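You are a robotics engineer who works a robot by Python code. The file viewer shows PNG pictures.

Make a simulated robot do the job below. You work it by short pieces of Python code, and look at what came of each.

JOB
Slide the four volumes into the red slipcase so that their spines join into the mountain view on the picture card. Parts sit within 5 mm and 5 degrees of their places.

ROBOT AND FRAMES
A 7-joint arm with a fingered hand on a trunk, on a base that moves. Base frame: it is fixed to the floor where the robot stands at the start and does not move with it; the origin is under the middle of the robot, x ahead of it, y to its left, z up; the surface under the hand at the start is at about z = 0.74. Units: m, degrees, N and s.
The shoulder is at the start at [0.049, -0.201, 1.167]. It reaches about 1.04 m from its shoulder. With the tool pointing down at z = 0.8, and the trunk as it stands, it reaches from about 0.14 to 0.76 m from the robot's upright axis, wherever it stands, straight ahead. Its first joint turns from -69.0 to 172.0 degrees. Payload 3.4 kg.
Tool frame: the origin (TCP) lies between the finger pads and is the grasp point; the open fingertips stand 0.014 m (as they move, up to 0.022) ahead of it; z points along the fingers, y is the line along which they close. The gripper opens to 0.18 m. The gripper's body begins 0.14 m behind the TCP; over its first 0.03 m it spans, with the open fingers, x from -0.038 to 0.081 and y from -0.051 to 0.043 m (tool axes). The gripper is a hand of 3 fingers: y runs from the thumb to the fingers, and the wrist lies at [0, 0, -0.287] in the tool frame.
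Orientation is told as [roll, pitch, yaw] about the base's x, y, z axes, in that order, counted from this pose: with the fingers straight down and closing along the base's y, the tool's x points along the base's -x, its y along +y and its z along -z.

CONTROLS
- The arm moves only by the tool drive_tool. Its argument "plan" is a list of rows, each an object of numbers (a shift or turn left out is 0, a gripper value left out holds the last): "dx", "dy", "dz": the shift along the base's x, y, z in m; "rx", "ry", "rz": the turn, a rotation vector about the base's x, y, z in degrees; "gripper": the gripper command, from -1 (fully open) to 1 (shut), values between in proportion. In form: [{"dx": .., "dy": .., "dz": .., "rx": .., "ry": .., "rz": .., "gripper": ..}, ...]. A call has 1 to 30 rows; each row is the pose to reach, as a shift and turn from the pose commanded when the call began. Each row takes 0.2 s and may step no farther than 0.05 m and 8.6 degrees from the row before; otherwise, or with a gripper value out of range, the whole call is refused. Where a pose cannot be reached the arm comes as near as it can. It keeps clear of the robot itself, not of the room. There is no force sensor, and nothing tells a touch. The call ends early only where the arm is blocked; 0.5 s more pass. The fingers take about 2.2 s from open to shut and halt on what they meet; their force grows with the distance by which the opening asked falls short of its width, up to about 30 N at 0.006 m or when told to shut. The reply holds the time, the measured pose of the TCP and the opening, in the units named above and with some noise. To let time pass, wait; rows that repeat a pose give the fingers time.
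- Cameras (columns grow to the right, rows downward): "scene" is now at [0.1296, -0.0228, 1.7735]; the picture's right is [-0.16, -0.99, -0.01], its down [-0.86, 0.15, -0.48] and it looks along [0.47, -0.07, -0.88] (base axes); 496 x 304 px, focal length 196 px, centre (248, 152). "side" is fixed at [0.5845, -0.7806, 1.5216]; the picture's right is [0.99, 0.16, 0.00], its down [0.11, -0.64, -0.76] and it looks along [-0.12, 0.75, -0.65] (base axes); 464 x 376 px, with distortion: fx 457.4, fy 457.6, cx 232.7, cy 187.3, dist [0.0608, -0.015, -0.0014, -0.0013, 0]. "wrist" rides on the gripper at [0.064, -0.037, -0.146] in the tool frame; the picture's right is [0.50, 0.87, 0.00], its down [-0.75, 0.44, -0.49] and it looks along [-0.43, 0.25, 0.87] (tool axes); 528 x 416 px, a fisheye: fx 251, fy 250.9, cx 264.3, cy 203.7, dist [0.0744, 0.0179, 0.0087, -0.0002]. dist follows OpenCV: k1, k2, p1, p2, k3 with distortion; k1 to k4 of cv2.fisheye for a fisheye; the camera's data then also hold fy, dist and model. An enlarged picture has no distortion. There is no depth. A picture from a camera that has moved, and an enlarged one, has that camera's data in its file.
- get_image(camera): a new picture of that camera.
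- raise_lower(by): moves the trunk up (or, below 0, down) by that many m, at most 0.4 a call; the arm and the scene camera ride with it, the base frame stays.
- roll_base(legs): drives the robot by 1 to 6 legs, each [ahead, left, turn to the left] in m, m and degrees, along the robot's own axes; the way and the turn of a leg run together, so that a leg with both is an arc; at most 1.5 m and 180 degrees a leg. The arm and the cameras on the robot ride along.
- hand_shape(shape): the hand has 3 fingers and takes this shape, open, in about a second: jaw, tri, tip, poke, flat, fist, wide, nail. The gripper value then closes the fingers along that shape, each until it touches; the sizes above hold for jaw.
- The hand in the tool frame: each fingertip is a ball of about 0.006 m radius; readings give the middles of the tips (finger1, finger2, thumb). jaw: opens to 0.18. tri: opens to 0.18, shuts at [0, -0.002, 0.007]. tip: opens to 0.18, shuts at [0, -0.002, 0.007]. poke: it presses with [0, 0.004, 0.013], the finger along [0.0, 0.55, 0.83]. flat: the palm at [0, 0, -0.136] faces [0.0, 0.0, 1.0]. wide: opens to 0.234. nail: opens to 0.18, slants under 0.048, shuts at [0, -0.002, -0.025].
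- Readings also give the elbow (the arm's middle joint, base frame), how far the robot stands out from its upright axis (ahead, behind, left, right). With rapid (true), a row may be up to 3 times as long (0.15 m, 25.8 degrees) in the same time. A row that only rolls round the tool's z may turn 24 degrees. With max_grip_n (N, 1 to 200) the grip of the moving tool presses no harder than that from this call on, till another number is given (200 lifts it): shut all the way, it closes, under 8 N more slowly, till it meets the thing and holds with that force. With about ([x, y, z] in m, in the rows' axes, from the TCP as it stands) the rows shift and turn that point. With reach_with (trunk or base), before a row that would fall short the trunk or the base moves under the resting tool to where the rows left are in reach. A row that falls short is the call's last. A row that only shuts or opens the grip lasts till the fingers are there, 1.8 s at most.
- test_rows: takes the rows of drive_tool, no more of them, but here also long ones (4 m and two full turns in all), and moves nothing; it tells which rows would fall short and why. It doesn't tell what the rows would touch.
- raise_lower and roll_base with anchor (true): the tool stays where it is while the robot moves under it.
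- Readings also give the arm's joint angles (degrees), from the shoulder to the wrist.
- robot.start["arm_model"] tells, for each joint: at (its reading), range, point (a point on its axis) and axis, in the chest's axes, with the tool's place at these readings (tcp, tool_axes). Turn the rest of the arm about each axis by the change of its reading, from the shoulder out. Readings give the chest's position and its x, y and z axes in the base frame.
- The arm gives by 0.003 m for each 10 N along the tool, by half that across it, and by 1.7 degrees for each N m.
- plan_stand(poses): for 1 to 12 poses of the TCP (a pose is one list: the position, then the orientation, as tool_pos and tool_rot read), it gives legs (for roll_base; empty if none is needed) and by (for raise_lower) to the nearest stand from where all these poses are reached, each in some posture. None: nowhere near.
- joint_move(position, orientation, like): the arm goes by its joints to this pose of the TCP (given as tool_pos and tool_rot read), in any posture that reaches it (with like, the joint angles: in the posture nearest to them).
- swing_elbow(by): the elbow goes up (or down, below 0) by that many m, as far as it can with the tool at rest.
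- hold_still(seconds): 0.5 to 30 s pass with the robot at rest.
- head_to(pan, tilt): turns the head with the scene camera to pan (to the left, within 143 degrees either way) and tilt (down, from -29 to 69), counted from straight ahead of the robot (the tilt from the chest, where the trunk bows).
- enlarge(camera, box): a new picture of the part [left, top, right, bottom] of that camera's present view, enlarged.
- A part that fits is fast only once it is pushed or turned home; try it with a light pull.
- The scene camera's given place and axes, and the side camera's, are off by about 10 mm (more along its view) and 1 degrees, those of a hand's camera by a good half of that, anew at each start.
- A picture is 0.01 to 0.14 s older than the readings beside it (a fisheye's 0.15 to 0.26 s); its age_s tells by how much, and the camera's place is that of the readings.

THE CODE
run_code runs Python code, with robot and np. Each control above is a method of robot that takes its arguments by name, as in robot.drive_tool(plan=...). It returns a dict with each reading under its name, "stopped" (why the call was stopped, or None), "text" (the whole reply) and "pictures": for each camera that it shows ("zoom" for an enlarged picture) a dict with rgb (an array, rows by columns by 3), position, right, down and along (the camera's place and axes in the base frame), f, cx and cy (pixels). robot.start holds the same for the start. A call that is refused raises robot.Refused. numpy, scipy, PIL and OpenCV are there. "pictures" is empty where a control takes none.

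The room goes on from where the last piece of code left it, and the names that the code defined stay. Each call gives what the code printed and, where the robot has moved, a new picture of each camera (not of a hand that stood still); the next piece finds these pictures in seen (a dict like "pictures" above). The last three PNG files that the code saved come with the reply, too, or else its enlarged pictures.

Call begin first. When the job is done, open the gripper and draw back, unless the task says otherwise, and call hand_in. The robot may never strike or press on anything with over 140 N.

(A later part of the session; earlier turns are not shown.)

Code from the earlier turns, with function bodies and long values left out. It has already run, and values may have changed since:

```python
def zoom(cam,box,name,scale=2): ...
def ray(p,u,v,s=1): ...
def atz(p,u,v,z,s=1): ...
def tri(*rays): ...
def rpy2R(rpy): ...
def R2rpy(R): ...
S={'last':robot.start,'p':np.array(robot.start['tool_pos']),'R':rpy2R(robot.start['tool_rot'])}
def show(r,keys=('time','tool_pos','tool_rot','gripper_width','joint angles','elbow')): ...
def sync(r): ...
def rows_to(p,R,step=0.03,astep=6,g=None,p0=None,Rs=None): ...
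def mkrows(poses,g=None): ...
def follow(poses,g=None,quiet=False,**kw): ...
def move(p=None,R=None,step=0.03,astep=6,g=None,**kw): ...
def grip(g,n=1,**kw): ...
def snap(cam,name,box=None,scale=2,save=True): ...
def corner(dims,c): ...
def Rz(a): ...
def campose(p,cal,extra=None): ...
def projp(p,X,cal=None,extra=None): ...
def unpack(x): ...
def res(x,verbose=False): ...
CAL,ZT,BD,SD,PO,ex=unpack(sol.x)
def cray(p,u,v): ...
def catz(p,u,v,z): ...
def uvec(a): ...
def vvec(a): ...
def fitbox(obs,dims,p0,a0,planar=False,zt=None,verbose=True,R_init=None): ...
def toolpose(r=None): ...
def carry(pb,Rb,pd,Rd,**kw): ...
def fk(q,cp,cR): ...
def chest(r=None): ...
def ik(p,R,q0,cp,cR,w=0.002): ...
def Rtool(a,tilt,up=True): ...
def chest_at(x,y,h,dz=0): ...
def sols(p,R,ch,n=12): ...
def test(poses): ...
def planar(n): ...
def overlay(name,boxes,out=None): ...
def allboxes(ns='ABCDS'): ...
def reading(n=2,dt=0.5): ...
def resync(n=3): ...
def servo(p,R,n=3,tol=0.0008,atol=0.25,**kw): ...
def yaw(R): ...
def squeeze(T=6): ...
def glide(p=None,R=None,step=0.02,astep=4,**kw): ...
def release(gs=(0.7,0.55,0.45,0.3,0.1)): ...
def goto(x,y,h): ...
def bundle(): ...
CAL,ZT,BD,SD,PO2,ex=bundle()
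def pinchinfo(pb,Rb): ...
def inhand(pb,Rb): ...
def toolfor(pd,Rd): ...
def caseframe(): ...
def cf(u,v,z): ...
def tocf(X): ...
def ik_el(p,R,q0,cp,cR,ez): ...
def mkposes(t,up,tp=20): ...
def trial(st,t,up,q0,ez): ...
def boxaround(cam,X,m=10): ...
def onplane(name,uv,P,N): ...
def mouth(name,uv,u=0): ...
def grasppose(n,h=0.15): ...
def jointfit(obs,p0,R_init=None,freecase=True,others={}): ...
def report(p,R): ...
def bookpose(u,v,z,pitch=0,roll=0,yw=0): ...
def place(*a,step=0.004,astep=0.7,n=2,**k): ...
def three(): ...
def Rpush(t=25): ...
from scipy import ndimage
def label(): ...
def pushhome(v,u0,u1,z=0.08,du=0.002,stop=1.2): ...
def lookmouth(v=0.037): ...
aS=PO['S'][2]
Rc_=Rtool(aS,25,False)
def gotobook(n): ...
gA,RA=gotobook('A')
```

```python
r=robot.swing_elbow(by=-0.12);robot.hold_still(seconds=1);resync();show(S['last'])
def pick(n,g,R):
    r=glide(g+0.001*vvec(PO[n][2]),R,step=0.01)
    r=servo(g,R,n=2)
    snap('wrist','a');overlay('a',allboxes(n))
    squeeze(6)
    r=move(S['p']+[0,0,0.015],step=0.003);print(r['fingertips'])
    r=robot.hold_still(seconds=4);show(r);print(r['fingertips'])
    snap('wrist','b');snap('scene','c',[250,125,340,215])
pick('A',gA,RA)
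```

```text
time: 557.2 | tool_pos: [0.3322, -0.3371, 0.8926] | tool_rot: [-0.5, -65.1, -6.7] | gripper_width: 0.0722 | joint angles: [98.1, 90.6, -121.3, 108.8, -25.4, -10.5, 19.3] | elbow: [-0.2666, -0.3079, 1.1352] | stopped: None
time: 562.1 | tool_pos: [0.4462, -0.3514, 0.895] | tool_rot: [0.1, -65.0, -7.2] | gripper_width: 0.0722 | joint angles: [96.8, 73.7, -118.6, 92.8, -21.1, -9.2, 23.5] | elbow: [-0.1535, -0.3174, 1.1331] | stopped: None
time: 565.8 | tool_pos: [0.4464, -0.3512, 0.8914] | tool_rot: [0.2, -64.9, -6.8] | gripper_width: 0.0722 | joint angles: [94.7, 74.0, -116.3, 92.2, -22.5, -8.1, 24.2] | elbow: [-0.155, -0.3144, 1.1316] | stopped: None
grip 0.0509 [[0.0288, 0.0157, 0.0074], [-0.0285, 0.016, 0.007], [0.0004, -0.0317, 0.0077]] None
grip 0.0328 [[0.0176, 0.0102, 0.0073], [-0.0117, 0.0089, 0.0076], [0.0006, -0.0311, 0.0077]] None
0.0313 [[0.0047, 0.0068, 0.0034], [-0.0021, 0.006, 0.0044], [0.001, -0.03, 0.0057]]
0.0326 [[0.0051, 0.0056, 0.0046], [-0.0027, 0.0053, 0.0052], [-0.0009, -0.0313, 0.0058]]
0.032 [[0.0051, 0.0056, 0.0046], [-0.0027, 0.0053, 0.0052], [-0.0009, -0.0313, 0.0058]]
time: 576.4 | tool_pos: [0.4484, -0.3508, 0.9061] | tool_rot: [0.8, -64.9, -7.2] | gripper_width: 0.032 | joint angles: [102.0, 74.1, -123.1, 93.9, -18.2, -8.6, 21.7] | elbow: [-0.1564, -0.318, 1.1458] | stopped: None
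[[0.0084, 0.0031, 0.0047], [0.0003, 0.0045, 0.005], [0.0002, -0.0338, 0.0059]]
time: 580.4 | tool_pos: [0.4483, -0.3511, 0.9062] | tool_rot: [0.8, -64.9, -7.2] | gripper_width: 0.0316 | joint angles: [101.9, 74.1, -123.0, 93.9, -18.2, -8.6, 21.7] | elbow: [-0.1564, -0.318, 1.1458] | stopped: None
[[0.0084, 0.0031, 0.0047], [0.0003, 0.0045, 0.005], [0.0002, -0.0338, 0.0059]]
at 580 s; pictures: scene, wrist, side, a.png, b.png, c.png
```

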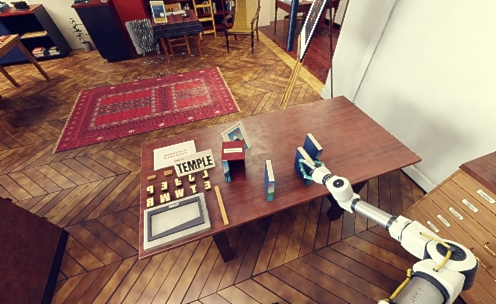

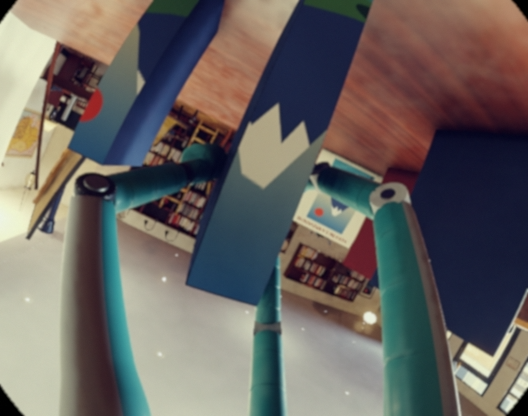

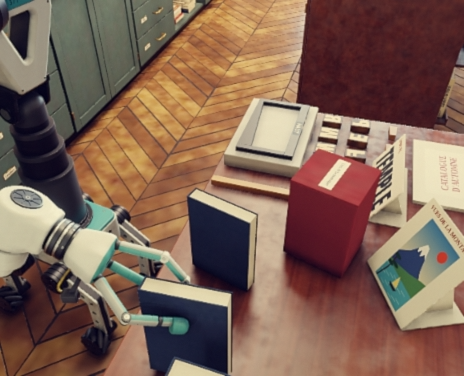

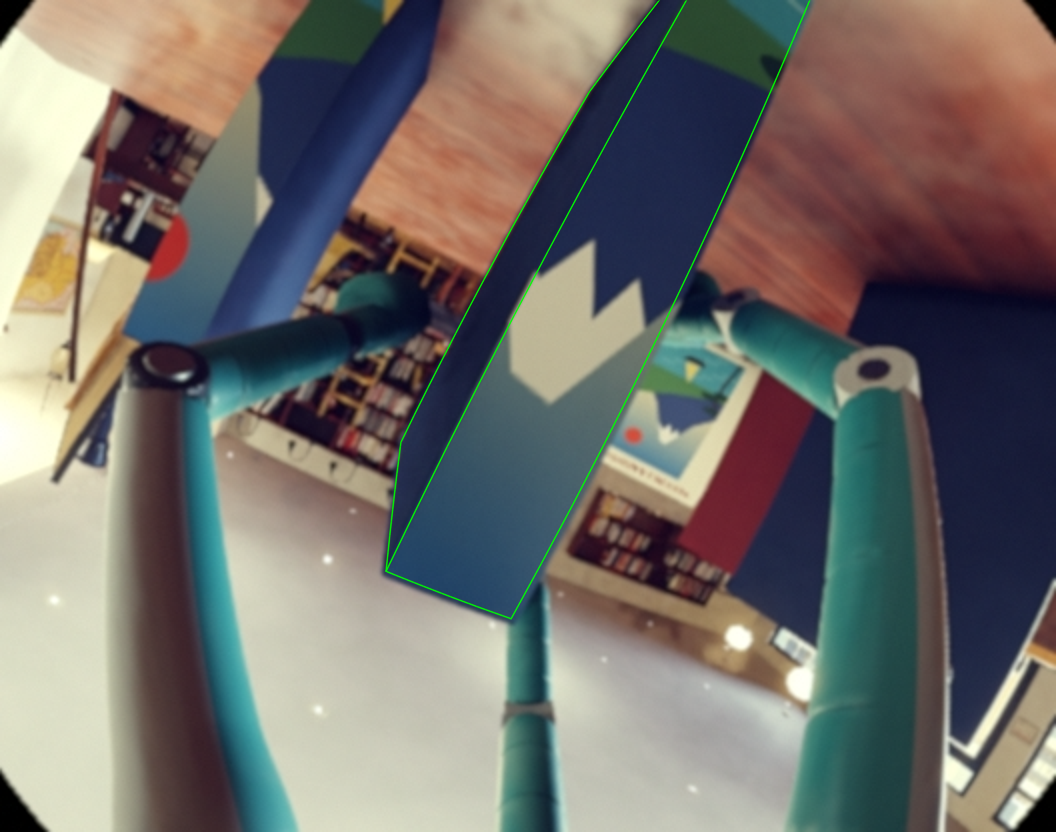

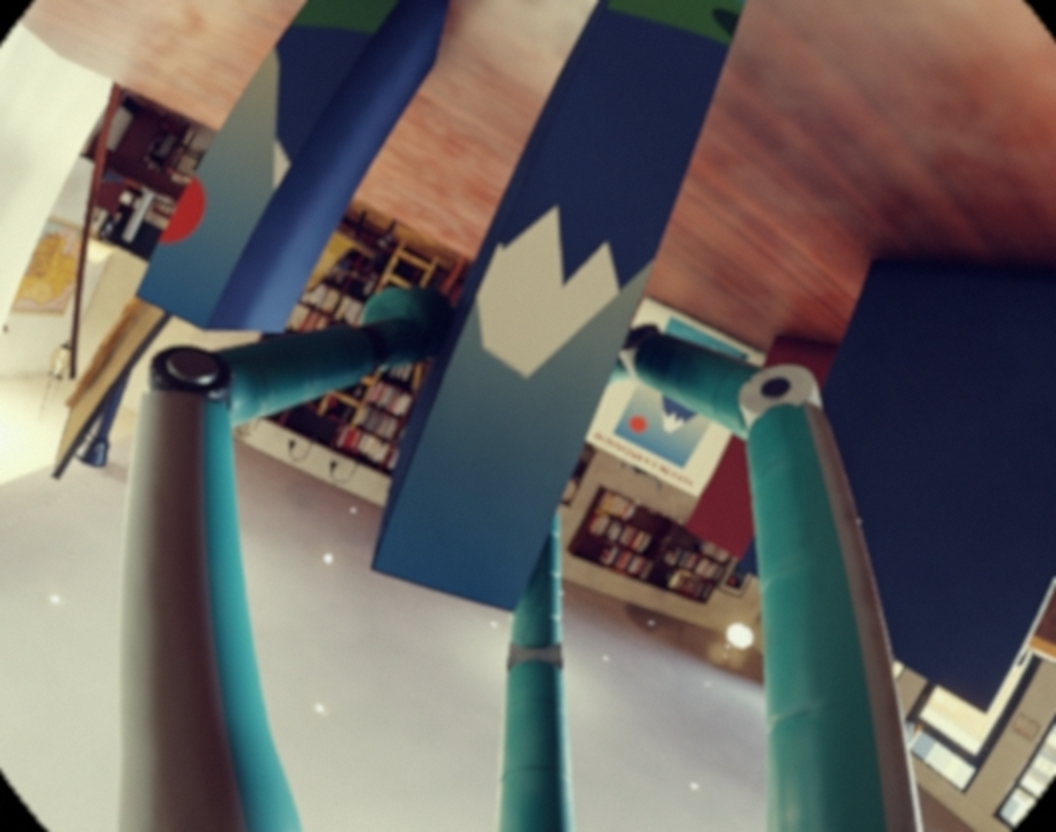

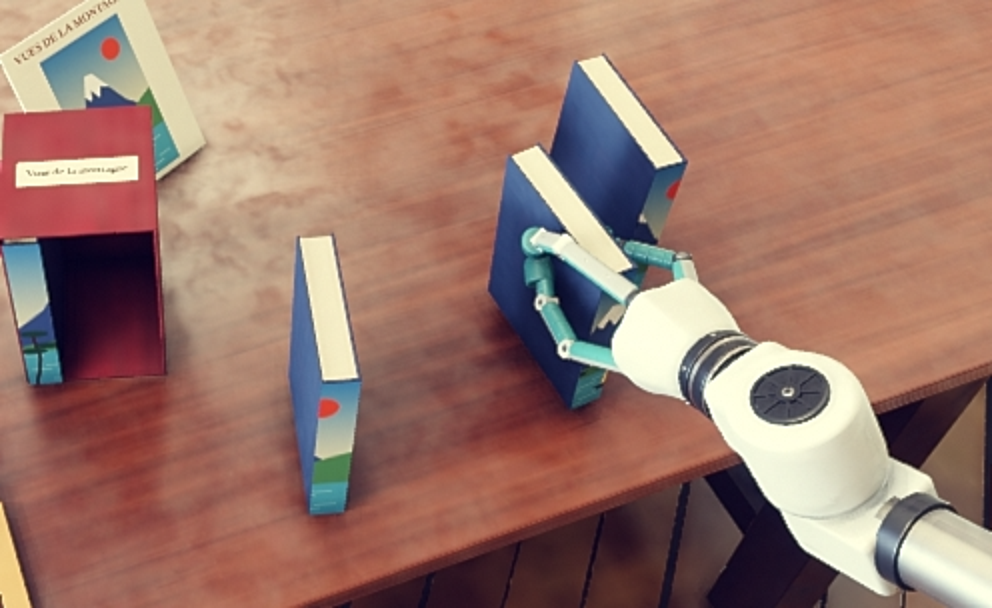

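```python
def bring(v):
    Rc=Rtool(PO['S'][2],25,False)
    way=[(np.array([S['p'][0],S['p'][1],1.125]),S['R']),(cf(-0.12,v+0.012,0.384),Rc),(cf(-0.12,v+0.012,0.18),Rc)]
    test(way)
    for w,st in zip(way,(0.02,0.022,0.018)):
        r=glide(*w,step=st);print(r['fingertips'])
    r=robot.hold_still(seconds=3);resync();print(S['last']['fingertips'],S['last']['trunk travel left (down, up)'])
    snap('wrist','a');snap('scene','b',[205,135,265,200]);snap('side','c',[205,125,380,285])
bring(0.015)
```

```text
every row is in reach
fingertips at the last pose, as now bent (base frame): [[0.517, 0.068, 0.91], [0.52, 0.068, 0.918], [0.506, 0.034, 0.917]]
time: 585.1 | tool_pos: [0.446, -0.3502, 1.1247] | tool_rot: [-0.2, -64.8, -6.7] | gripper_width: 0.0316 | joint angles: [138.3, 74.3, -130.0, 108.6, 60.9, -29.7, -46.4] | elbow: [-0.1793, -0.3132, 1.2224] | stopped: None
[[0.0084, 0.0031, 0.0047], [0.0003, 0.0045, 0.005], [0.0002, -0.0338, 0.0059]]
time: 592.1 | tool_pos: [0.5148, 0.066, 1.1245] | tool_rot: [-0.1, -64.8, -23.6] | gripper_width: 0.0317 | joint angles: [121.7, 23.1, -109.9, 119.3, 42.1, -87.4, 19.4] | elbow: [0.1061, -0.1436, 1.297] | stopped: None
[[0.0069, 0.0035, 0.0053], [0.0003, 0.0045, 0.005], [0.0002, -0.0338, 0.0059]]
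time: 596.2 | tool_pos: [0.5151, 0.0666, 0.9205] | tool_rot: [-0.1, -64.8, -23.6] | gripper_width: 0.0317 | joint angles: [105.0, 19.3, -124.1, 115.8, 20.9, -87.1, 33.5] | elbow: [0.1486, -0.1382, 1.1849] | stopped: None
[[0.0069, 0.0035, 0.0053], [0.0003, 0.0045, 0.005], [0.0002, -0.0338, 0.0059]]
[[0.0069, 0.0035, 0.0053], [0.0003, 0.0045, 0.005], [0.0002, -0.0338, 0.0059]] [-0.258, 0.285]
at 601 s; pictures: scene, wrist, side, a.png, b.png, c.png
```

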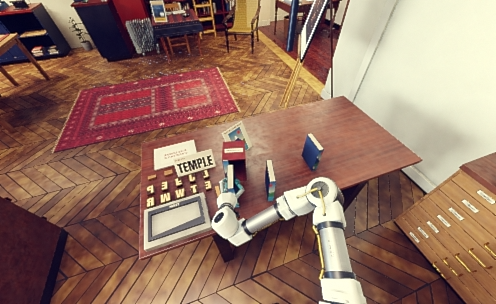

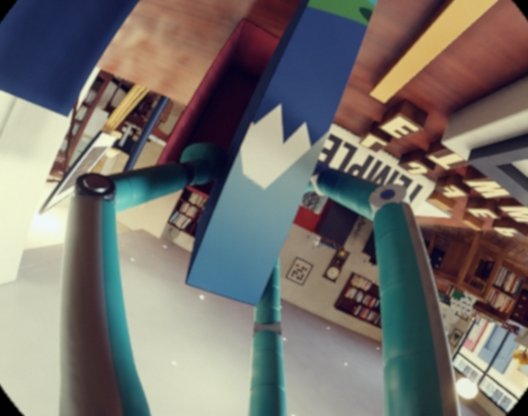

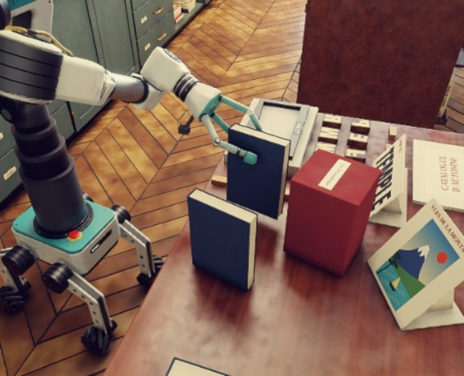

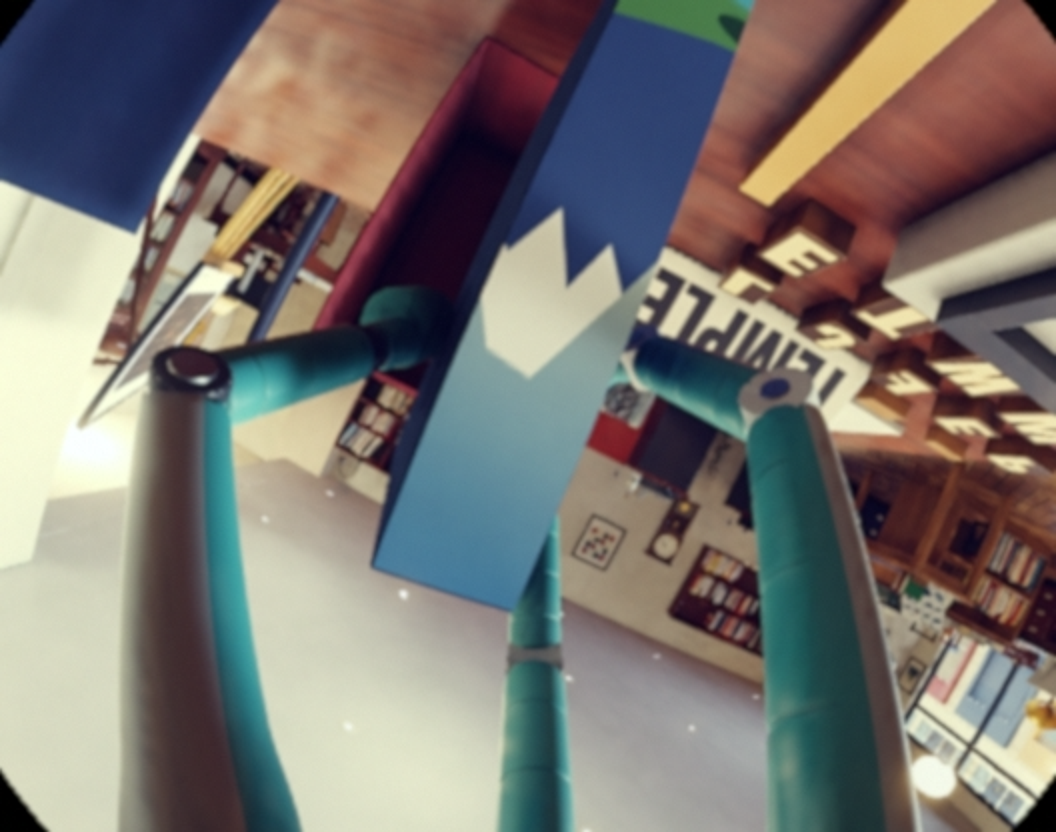

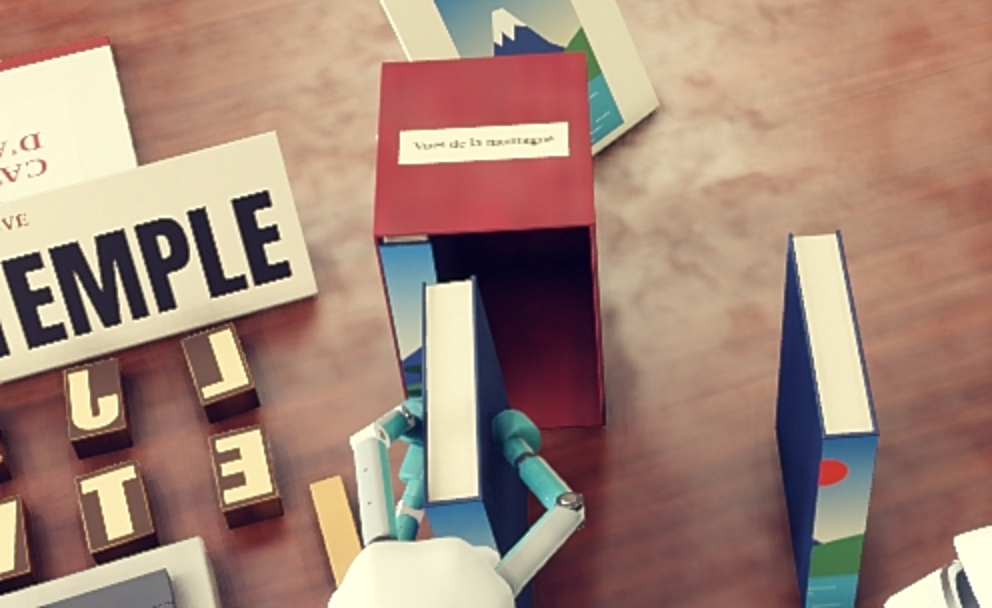

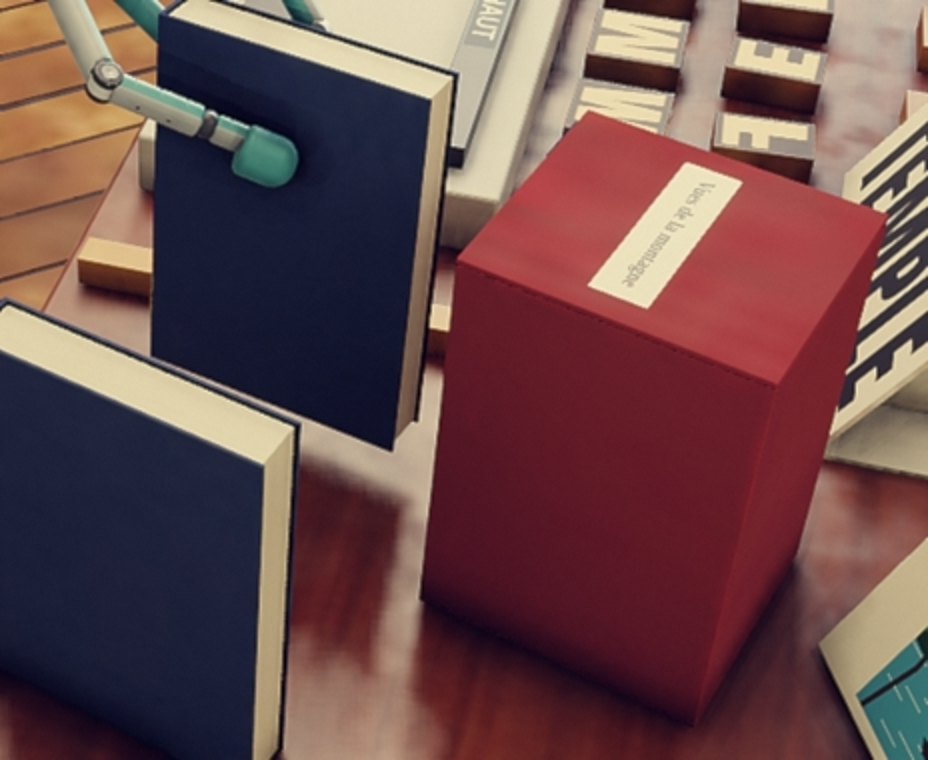

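```python
SB=dict(flt=(382,62),frt=(585,52),nlt=(373,235),nrt=(596,224),nrb=(607,426))
pb,Rb=jointfit({'b':{'X':dict(flt=(422,281),frt=(476,275),nlt=(424,505),nrt=(483,500)),'S':SB},
'c':{'X':dict(nrt=(158,17),flt=(459,73),frt=(432,100),frb=(391,452),flb=(418,420)),'S':dict(nlt=(589,110),nrt=(457,259),frt=(778,386),flt=(886,213),nrb=(421,597),frb=(695,725))},
'a':{'X':dict(nrt=(371,567),nlt=(512,611)),'S':dict(nrb=(486,36))}},cf(-0.11,0.01,0.03))
pinchinfo(pb,Rb);inhand(pb,Rb)
pb,Rb=place(-0.016,0.0135,0.025,-2,n=1)
pb,Rb=place(-0.011,0.0135,0.008,-2)
def three():
    snap('wrist','a');snap('scene','b',[205,135,265,200]);snap('side','c',[225,130,385,285])
three()
overlay('b',[(pb,Rb,BD)],'bo')
```

```text
b rms 0.92 []
  c rms 1.18 [('Sfrt', array([-1.1, -3.1]))]
  a rms 0.68 []
case [  0.6769  -0.0365 -24.1487]
book rpy rel case [-4.55 -1.1   1.61] centre [-116.1    0.6   27.6]
   flt [-51.2  32.5 226.3]   frt [-50.5   3.9 228.5]   flb [-47.   16.9  27.8]   frb [-46.2 -11.8  30.1]   nlt [-190.2   28.6  223.6]   nlb [-186.    13.    25.1]
tips in book frame (rel. centre) [[ 0.0007  0.0195  0.0457]
 [ 0.0034  0.02    0.0518]
 [ 0.0035 -0.0182  0.0485]]
lowest 0.025146545604103898
time: 606.8 | tool_pos: [0.5412, 0.0562, 0.9173] | tool_rot: [11.0, -65.2, -35.5] | gripper_width: 0.0317 | joint angles: [103.2, 19.7, -123.2, 110.8, 18.7, -83.5, 36.1] | elbow: [0.1484, -0.1403, 1.1738] | stopped: None
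[[0.0069, 0.0035, 0.0053], [0.0003, 0.0045, 0.005], [0.0002, -0.0338, 0.0059]]
book rpy rel case [ 0.07 -1.99 -0.35] centre [-86.4  13.8  23.1]
   flt [-23.8  27.6 224.5]   frt [-24.   -1.2 224.5]   flb [-16.9  27.8  25.5]   frb [-17.   -1.   25.5]   nlt [-162.8   28.4  219.7]   nlb [-155.8   28.6   20.7]
time: 614.2 | tool_pos: [0.5451, 0.0548, 0.8987] | tool_rot: [10.7, -65.3, -34.6] | gripper_width: 0.0317 | joint angles: [101.6, 19.5, -124.5, 109.2, 16.6, -82.3, 37.0] | elbow: [0.1492, -0.1391, 1.1651] | stopped: None
[[0.0069, 0.0035, 0.0053], [0.0003, 0.0045, 0.005], [0.0002, -0.0338, 0.0059]]
book rpy rel case [-0.07 -2.07  0.25] centre [-82.   13.9   4.5]
   flt [-19.7  28.8 206. ]   frt [-19.6  -0.  206. ]   flb [-12.5  28.5   7. ]   frb [-12.4  -0.2   7. ]   nlt [-158.7   28.2  200.9]   nlb [-151.5   27.9    2. ]
at 614 s; pictures: scene, wrist, side, b.png, c.png, bo.png
```

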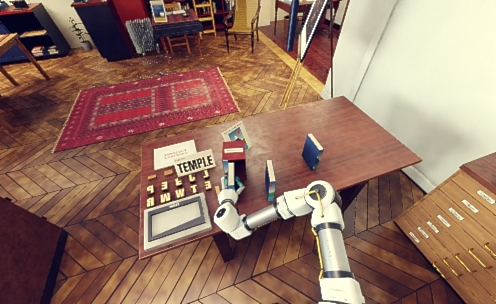

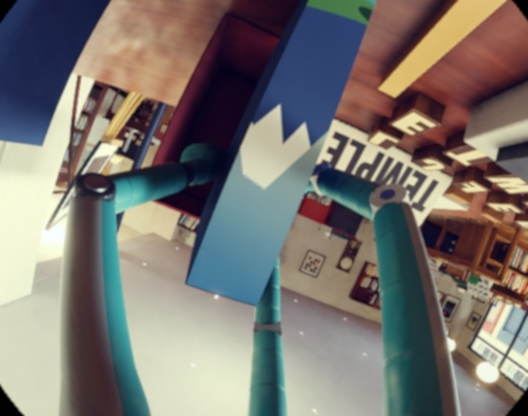

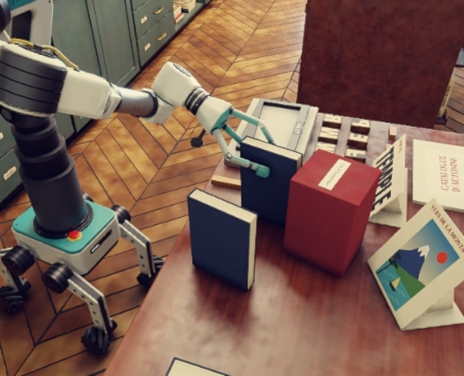

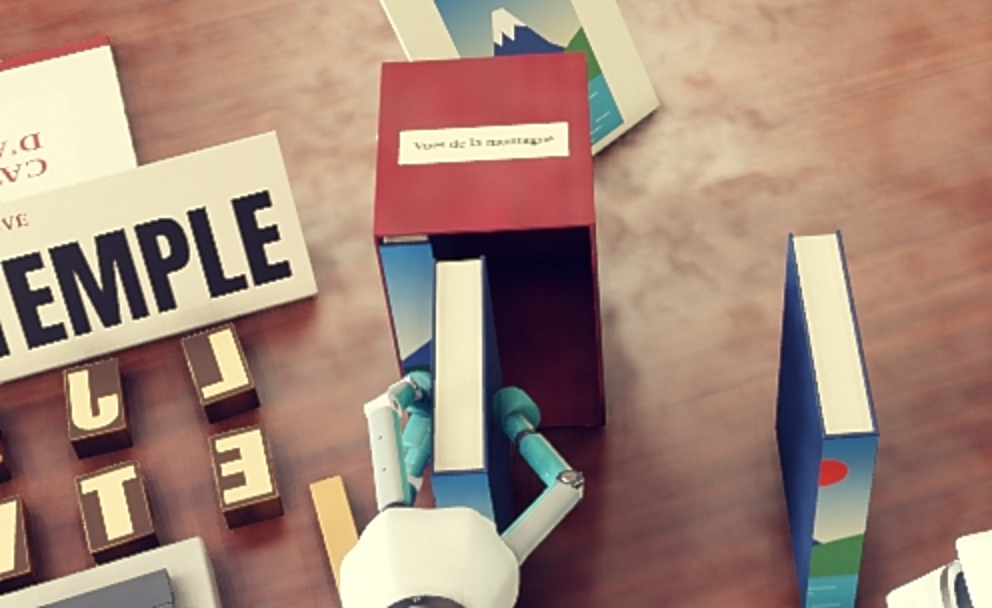

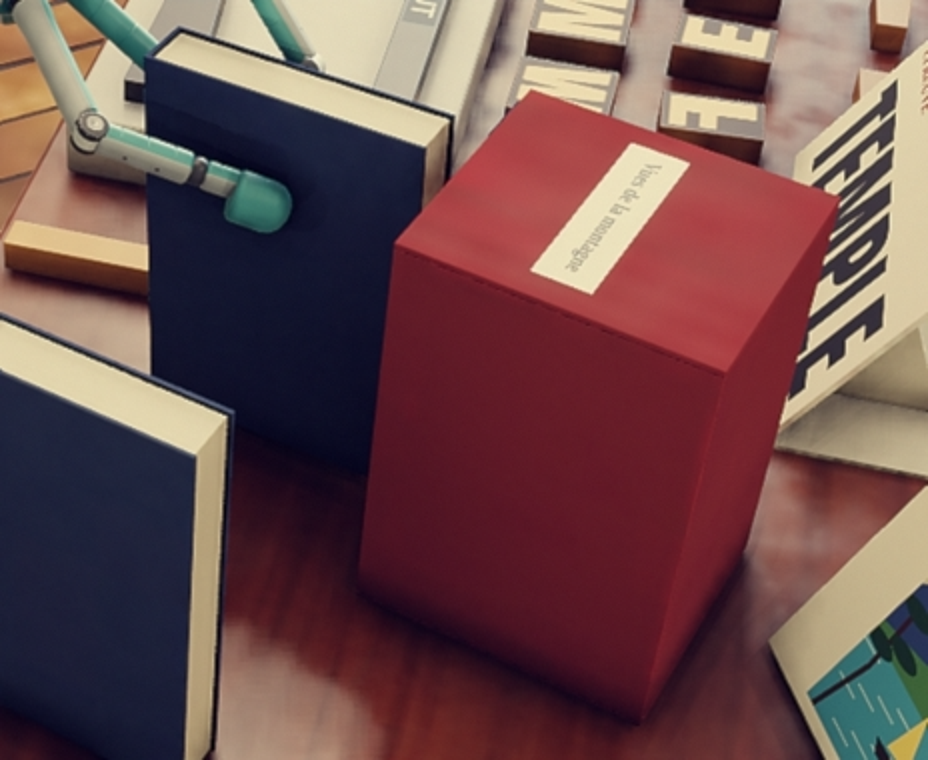

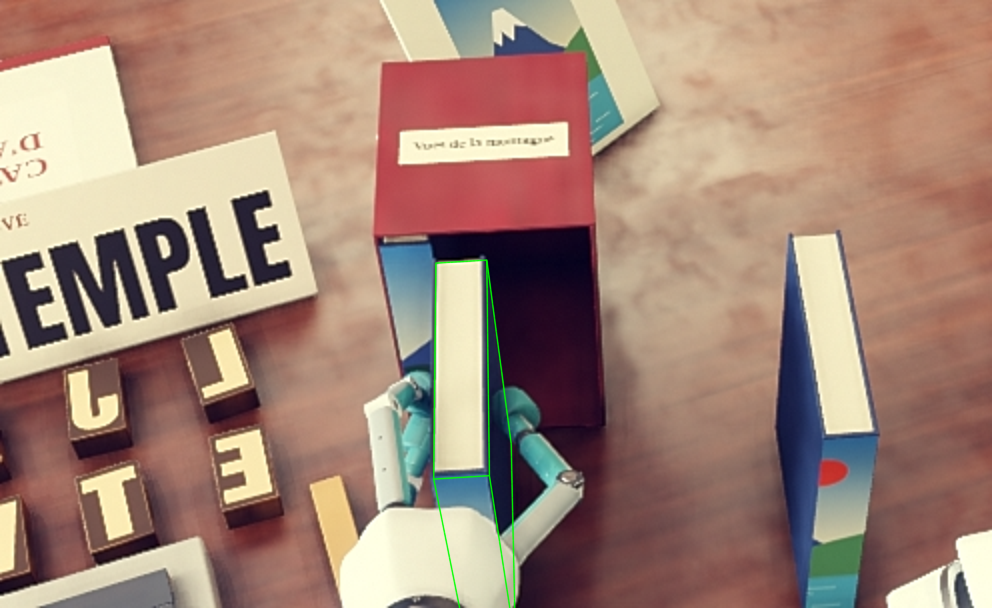

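```python
pb,Rb=jointfit({'b':{'X':dict(flt=(433,260),frt=(485,255),nlt=(431,475),nrt=(488,471)),'S':SB},
'c':{'X':dict(nrt=(145,57),nlt=(182,27),flt=(454,118),frt=(426,146)),'S':dict(nlt=(530,91),nrt=(395,242),frt=(724,373),flt=(838,197),nrb=(357,588),frb=(643,722))},
'a':{'X':dict(nrt=(371,567),nlt=(512,611)),'S':dict(nrb=(452,25))}},pb)
overlay('a',[(pb,Rb,BD),(*planar('S'),SD)],'ao')
```

```text
b rms 0.74 []
  c rms 1.83 [('Xnlt', array([-2.6,  0.2])), ('Xfrt', array([-0.8,  2.6])), ('Snrb', array([1., 4.])), ('Sfrb', array([-4.1,  0.6]))]
  a rms 0.68 []
case [  0.6759  -0.0365 -24.2202]
book rpy rel case [-0.81 -2.    0.38] centre [-81.8  11.3   5.3]
   flt [-19.3  29.  206.5]   frt [-19.1   0.2 206.9]   flb [-12.4  26.2   7.5]   frb [-12.2  -2.6   7.9]   nlt [-158.3   28.   201.6]   nlb [-151.3   25.3    2.7]
at 614 s; pictures: ao.png
```

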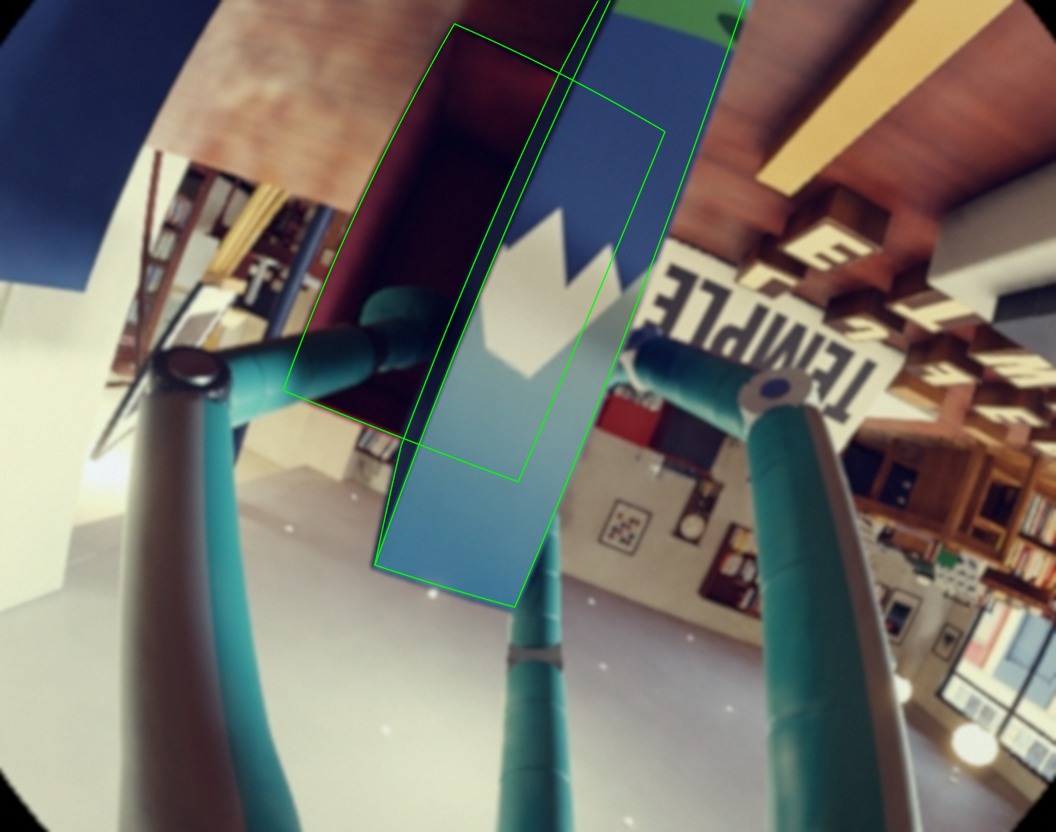

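```python
PO['S']=np.array([0.6765,-0.0366,-24.2]);aS=-24.2
resync()
pb,Rb=place(0.003,0.014,0.007,-2,step=0.002,n=1)
pb,Rb=place(0.003,0.014,0.0036,-1.2,step=0.001,n=1)
pb,Rb=place(0.010,0.0145,0.0036,-0.4,step=0.0015,astep=0.3,n=0)
three()
```

```text
time: 622.0 | tool_pos: [0.5591, 0.049, 0.8989] | tool_rot: [10.4, -65.1, -34.7] | gripper_width: 0.0317 | joint angles: [101.9, 18.8, -124.4, 106.5, 17.9, -80.3, 36.3] | elbow: [0.1493, -0.1342, 1.1647] | stopped: None
[[0.0069, 0.0035, 0.0053], [0.0003, 0.0045, 0.005], [0.0002, -0.0338, 0.0059]]
book rpy rel case [-0.16 -1.85 -0.04] centre [-67.1  14.1   4.8]
   flt [ -4.  29. 206.]   frt [ -4.1   0.3 206. ]   flb [ 2.4 28.5  7. ]   frb [ 2.4 -0.3  7. ]   nlt [-143.    29.1  201.5]   nlb [-136.6   28.6    2.5]
time: 627.0 | tool_pos: [0.5616, 0.0463, 0.8963] | tool_rot: [9.8, -64.3, -33.7] | gripper_width: 0.0317 | joint angles: [101.9, 19.2, -124.3, 106.1, 18.3, -78.9, 35.5] | elbow: [0.1517, -0.1396, 1.1675] | stopped: None
[[0.0069, 0.0035, 0.0053], [0.0003, 0.0045, 0.005], [0.0002, -0.0338, 0.0059]]
book rpy rel case [-0.27 -1.01  0.39] centre [-65.8  12.3   2.1]
   flt [  0.1  28.1 202.3]   frt [  0.3  -0.7 202.4]   flb [ 3.6 27.2  3.3]   frb [ 3.8 -1.6  3.4]   nlt [-139.    27.2  199.9]   nlb [-135.4   26.3    0.8]
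time: 630.7 | tool_pos: [0.5698, 0.0424, 0.8976] | tool_rot: [10.0, -63.7, -34.0] | gripper_width: 0.0317 | joint angles: [102.0, 19.4, -123.7, 104.8, 19.1, -77.3, 34.6] | elbow: [0.1474, -0.1373, 1.1665] | stopped: None
[[0.0069, 0.0035, 0.0053], [0.0003, 0.0045, 0.005], [0.0002, -0.0338, 0.0059]]
book rpy rel case [-0.08 -0.44  0.3 ] centre [-58.3  12.7   3.3]
   flt [  9.6  27.7 202.9]   frt [  9.7  -1.1 202.9]   flb [11.1 27.4  3.8]   frb [11.3 -1.3  3.9]   nlt [-129.5   27.   201.8]   nlb [-127.9   26.7    2.8]
at 631 s; pictures: scene, wrist, side, a.png, b.png, c.png
```

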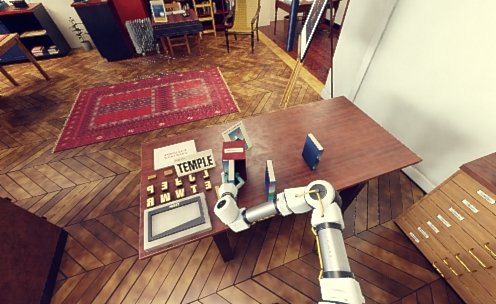

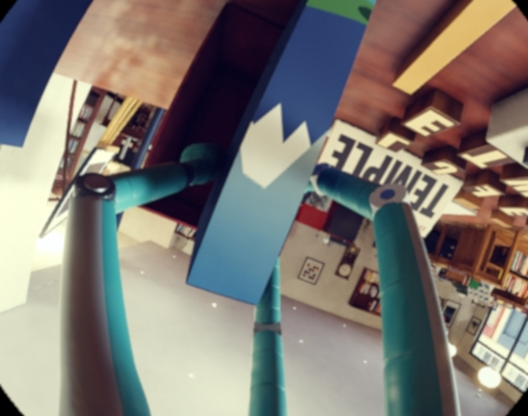

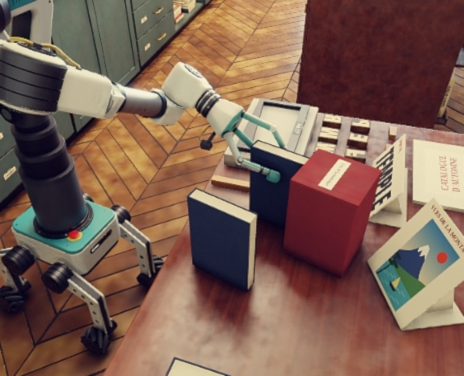

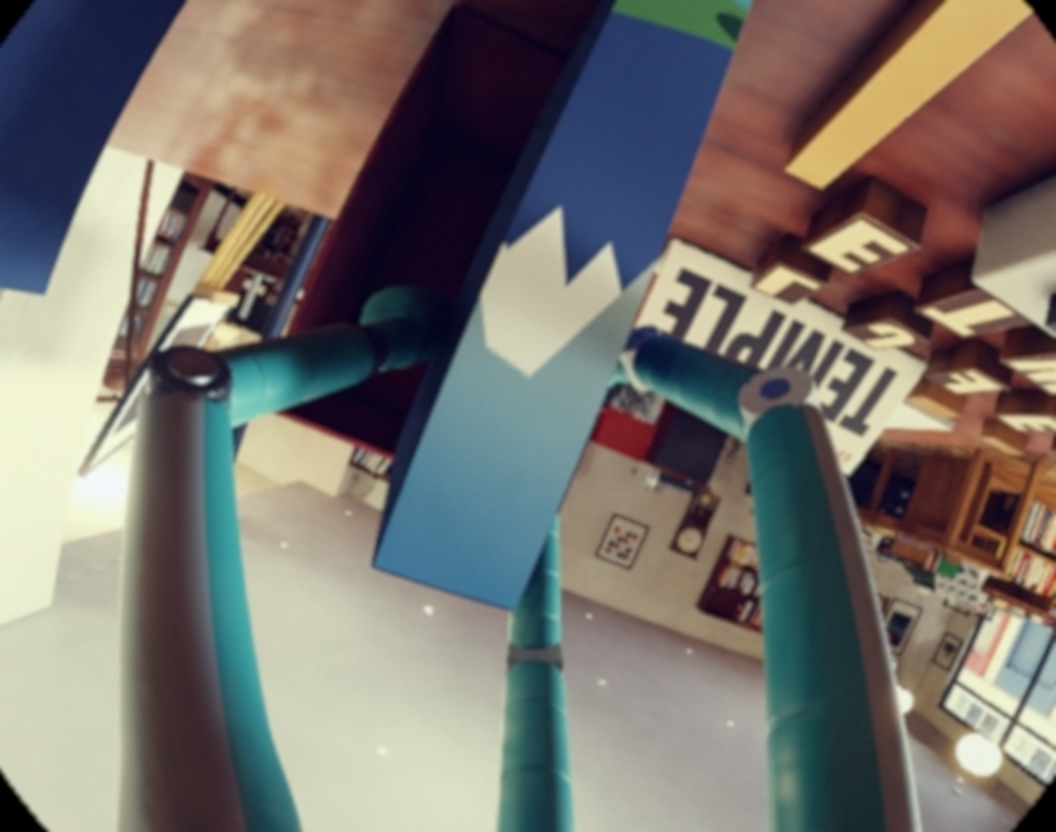

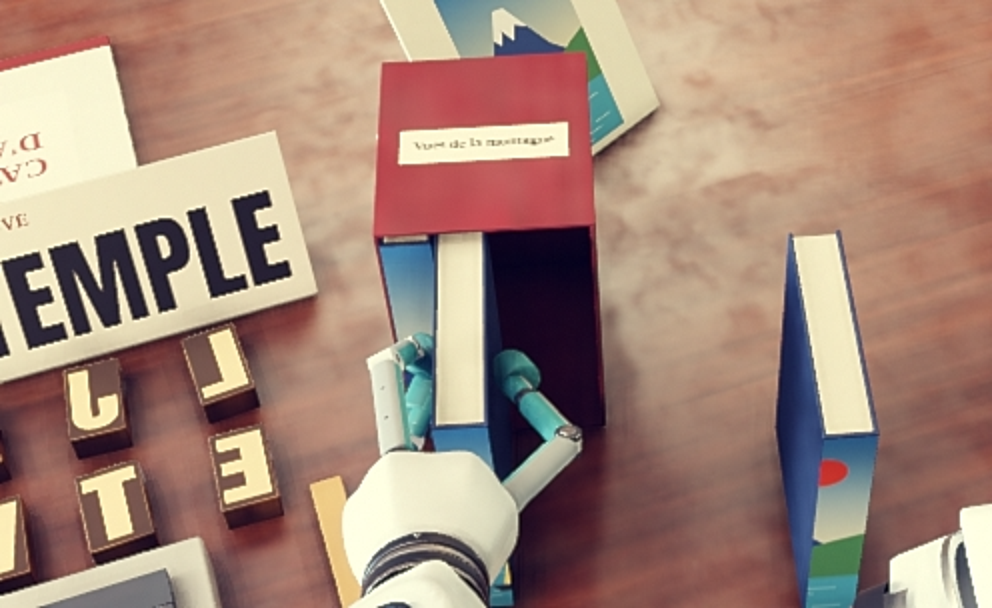

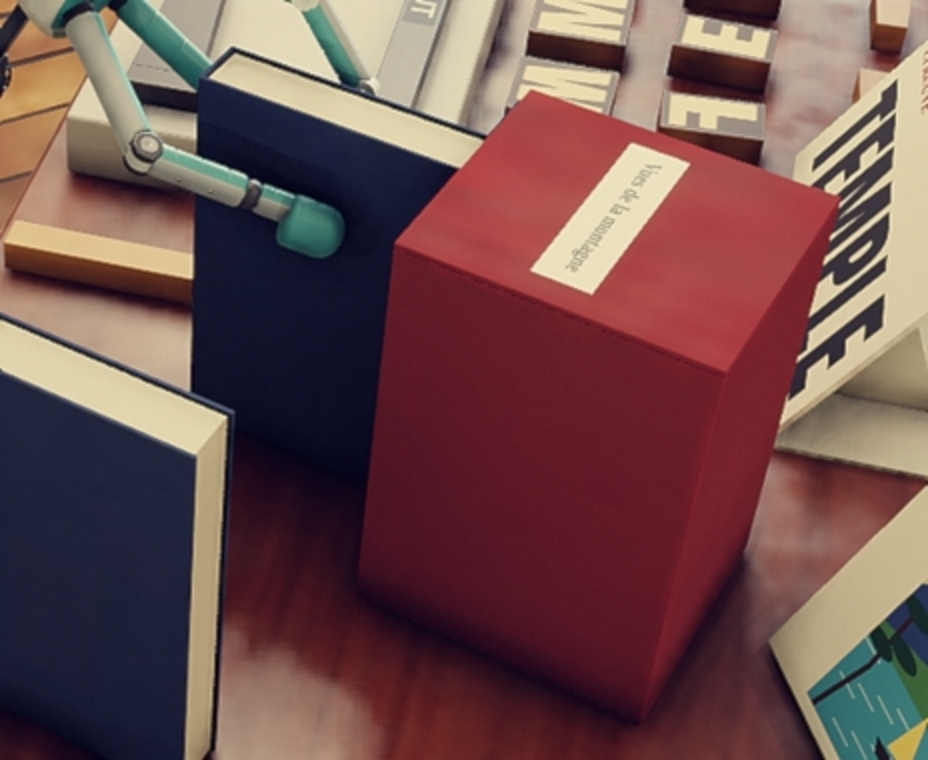

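```python
resync()
pb,Rb=place(0.030,0.0163,0.0038,-0.5,step=0.003,astep=0.3,n=1)
release((0.7,0.55,0.45,0.35))
r=grip(0.25)
snap('scene','d',[205,135,265,200])
F,U,W,aS=caseframe()
r=glide(S['p']-0.125*U,step=0.012)
r=grip(0.9)
r=glide(cf(-0.155,0.016,0.13),Rpush(),astep=7)
r=servo(cf(-0.135,0.016,0.08),Rpush(),step=0.012)
snap('wrist','a');snap('scene','b',[205,135,265,200])
```

```text
time: 638.2 | tool_pos: [0.5898, 0.0384, 0.8972] | tool_rot: [10.5, -64.0, -35.0] | gripper_width: 0.0317 | joint angles: [101.5, 18.0, -123.8, 100.5, 19.6, -74.9, 34.3] | elbow: [0.1542, -0.134, 1.1656] | stopped: None
[[0.0069, 0.0035, 0.0053], [0.0003, 0.0045, 0.005], [0.0002, -0.0338, 0.0059]]
book rpy rel case [ 0.08 -0.77 -0.25] centre [-37.7  17.7   2.9]
   flt [ 29.2  31.5 202.9]   frt [ 29.1   2.7 202.9]   flb [31.9 31.7  3.8]   frb [31.8  3.   3.8]   nlt [-109.9   32.1  201. ]   nlb [-107.2   32.4    2. ]
grip 0.0322 [[0.0069, 0.0035, 0.0053], [-0.0007, 0.0038, 0.0052], [0.0002, -0.0338, 0.0059]] None
grip 0.0362 [[0.0108, 0.0054, 0.0058], [-0.0047, 0.0075, 0.006], [-0.0006, -0.034, 0.0064]] None
grip 0.05 [[0.027, 0.0149, 0.0068], [-0.027, 0.0159, 0.0082], [0.0003, -0.0325, 0.0081]] None
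grip 0.0593 [[0.0316, 0.0173, 0.0075], [-0.0319, 0.0181, 0.0082], [-0.0001, -0.036, 0.0071]] None
grip 0.0675 [[0.0351, 0.02, 0.0074], [-0.0345, 0.0198, 0.0079], [0.0001, -0.0404, 0.0077]] None
time: 648.2 | tool_pos: [0.4747, 0.0878, 0.8971] | tool_rot: [10.1, -64.0, -34.8] | gripper_width: 0.0675 | joint angles: [101.2, 18.3, -124.4, 120.2, 18.2, -93.4, 41.0] | elbow: [0.1534, -0.1322, 1.1611] | stopped: None
grip 0.0077 [[0.0055, 0.0031, 0.0055], [-0.0048, 0.0028, 0.0063], [0.0001, -0.008, 0.0059]] None
time: 653.7 | tool_pos: [0.4799, 0.0702, 0.8713] | tool_rot: [64.5, -0.3, -114.3] | gripper_width: 0.0075 | joint angles: [75.7, 24.6, -102.1, 114.8, 0.9, -96.4, 103.9] | elbow: [0.1054, -0.1586, 1.0154] | stopped: None
time: 659.2 | tool_pos: [0.4961, 0.0615, 0.8213] | tool_rot: [65.4, -0.1, -114.2] | gripper_width: 0.0075 | joint angles: [73.1, 24.0, -105.3, 107.6, -3.5, -90.6, 107.2] | elbow: [0.1014, -0.1507, 0.9979] | stopped: None
at 659 s; pictures: scene, wrist, side, d.png, a.png, b.png
```

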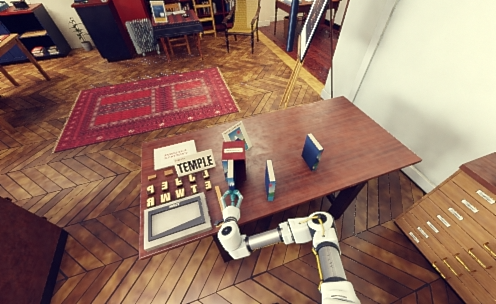

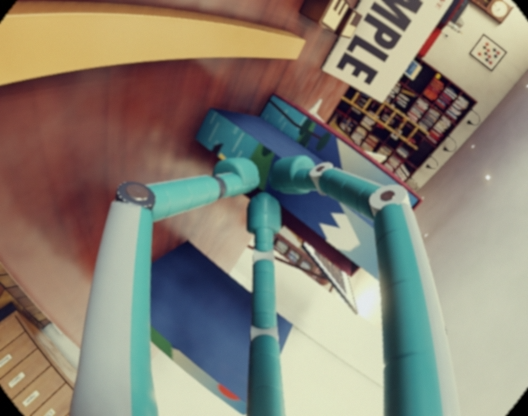

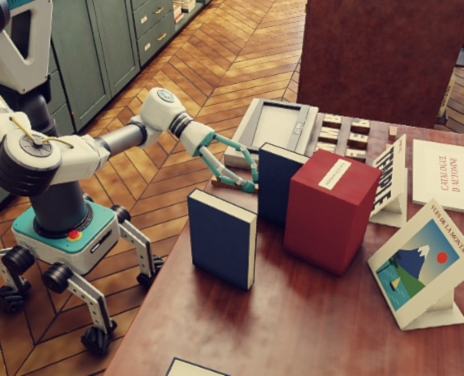

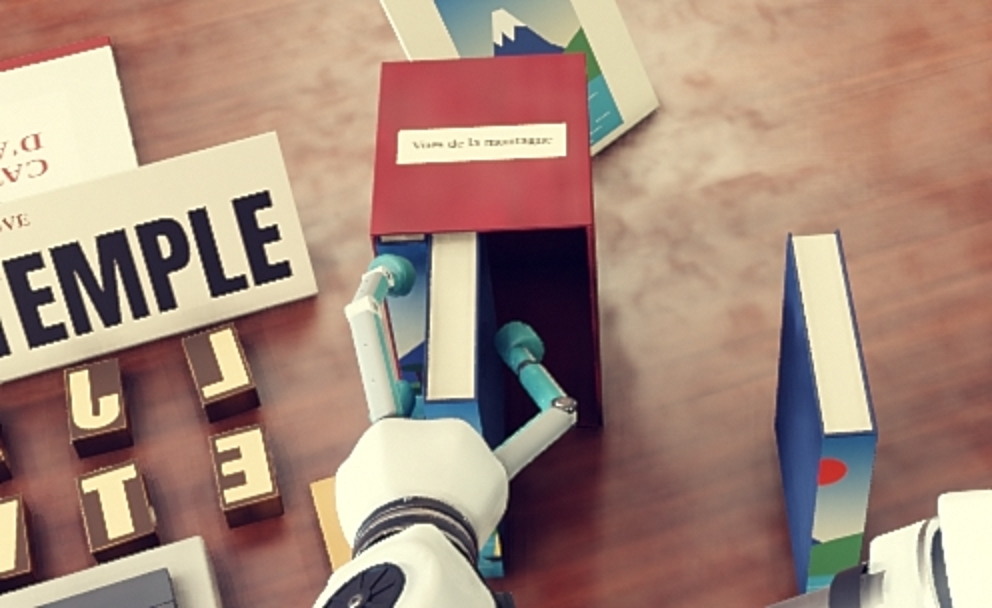

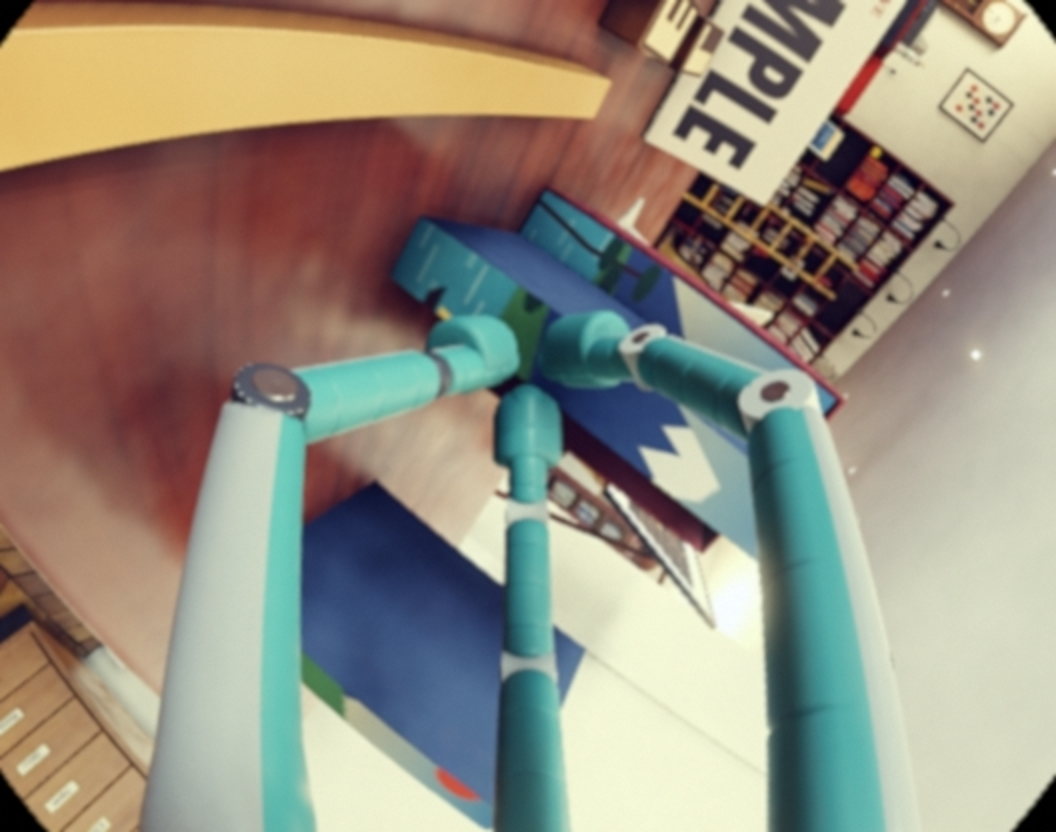

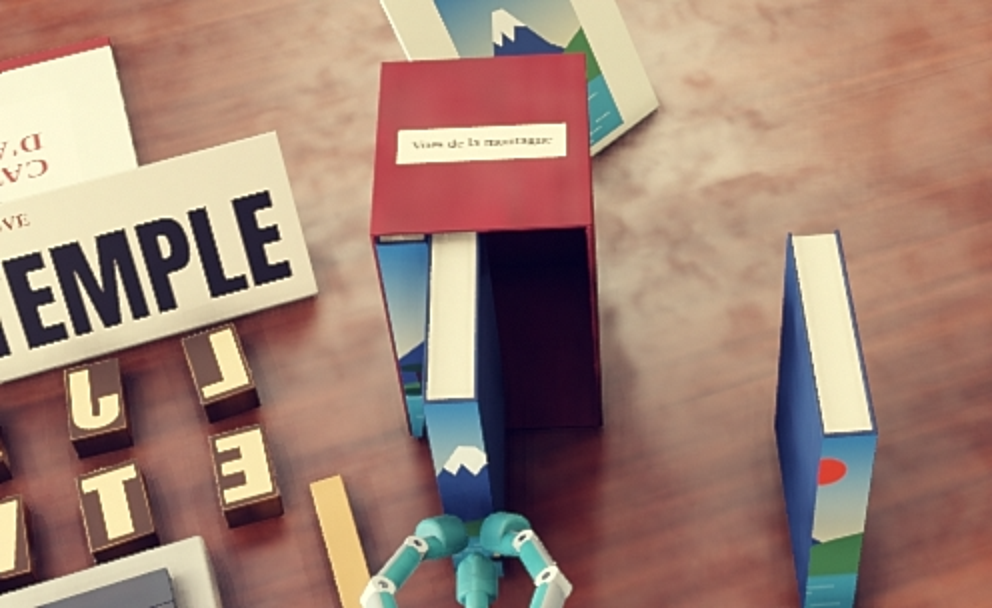

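```python
snap('side','c',[225,130,385,285])
SB=dict(flt=(381,62),frt=(585,53),nlt=(370,235),nrt=(594,225),nrb=(604,426))
pb,Rb=jointfit({'b':{'X':dict(nlt=(424,403),nrt=(478,401)),'S':SB},
'a':{'X':dict(nlb=(420,214),nrb=(391,277)),'S':dict(nlb=(550,187),nlt=(846,402))}},cf(-0.04,0.016,0.002))
print(tocf(S['p']),label())
```

```text
b rms 1.01 []
  a rms 0.64 []
case [  0.6789  -0.0356 -24.6076]
book rpy rel case [ 0.62 -0.2   1.29] centre [-44.1  20.    2.3]
   flt [ 24.5  33.7 201.8]   frt [ 25.1   5.  201.5]   flb [25.1 35.9  2.7]   frb [25.8  7.2  2.4]   nlt [-114.6   30.6  201.3]   nlb [-113.9   32.8    2.2]
[-0.1368  0.0126  0.08  ] [65.5051 -1.7859]
at 659 s; pictures: c.png
```

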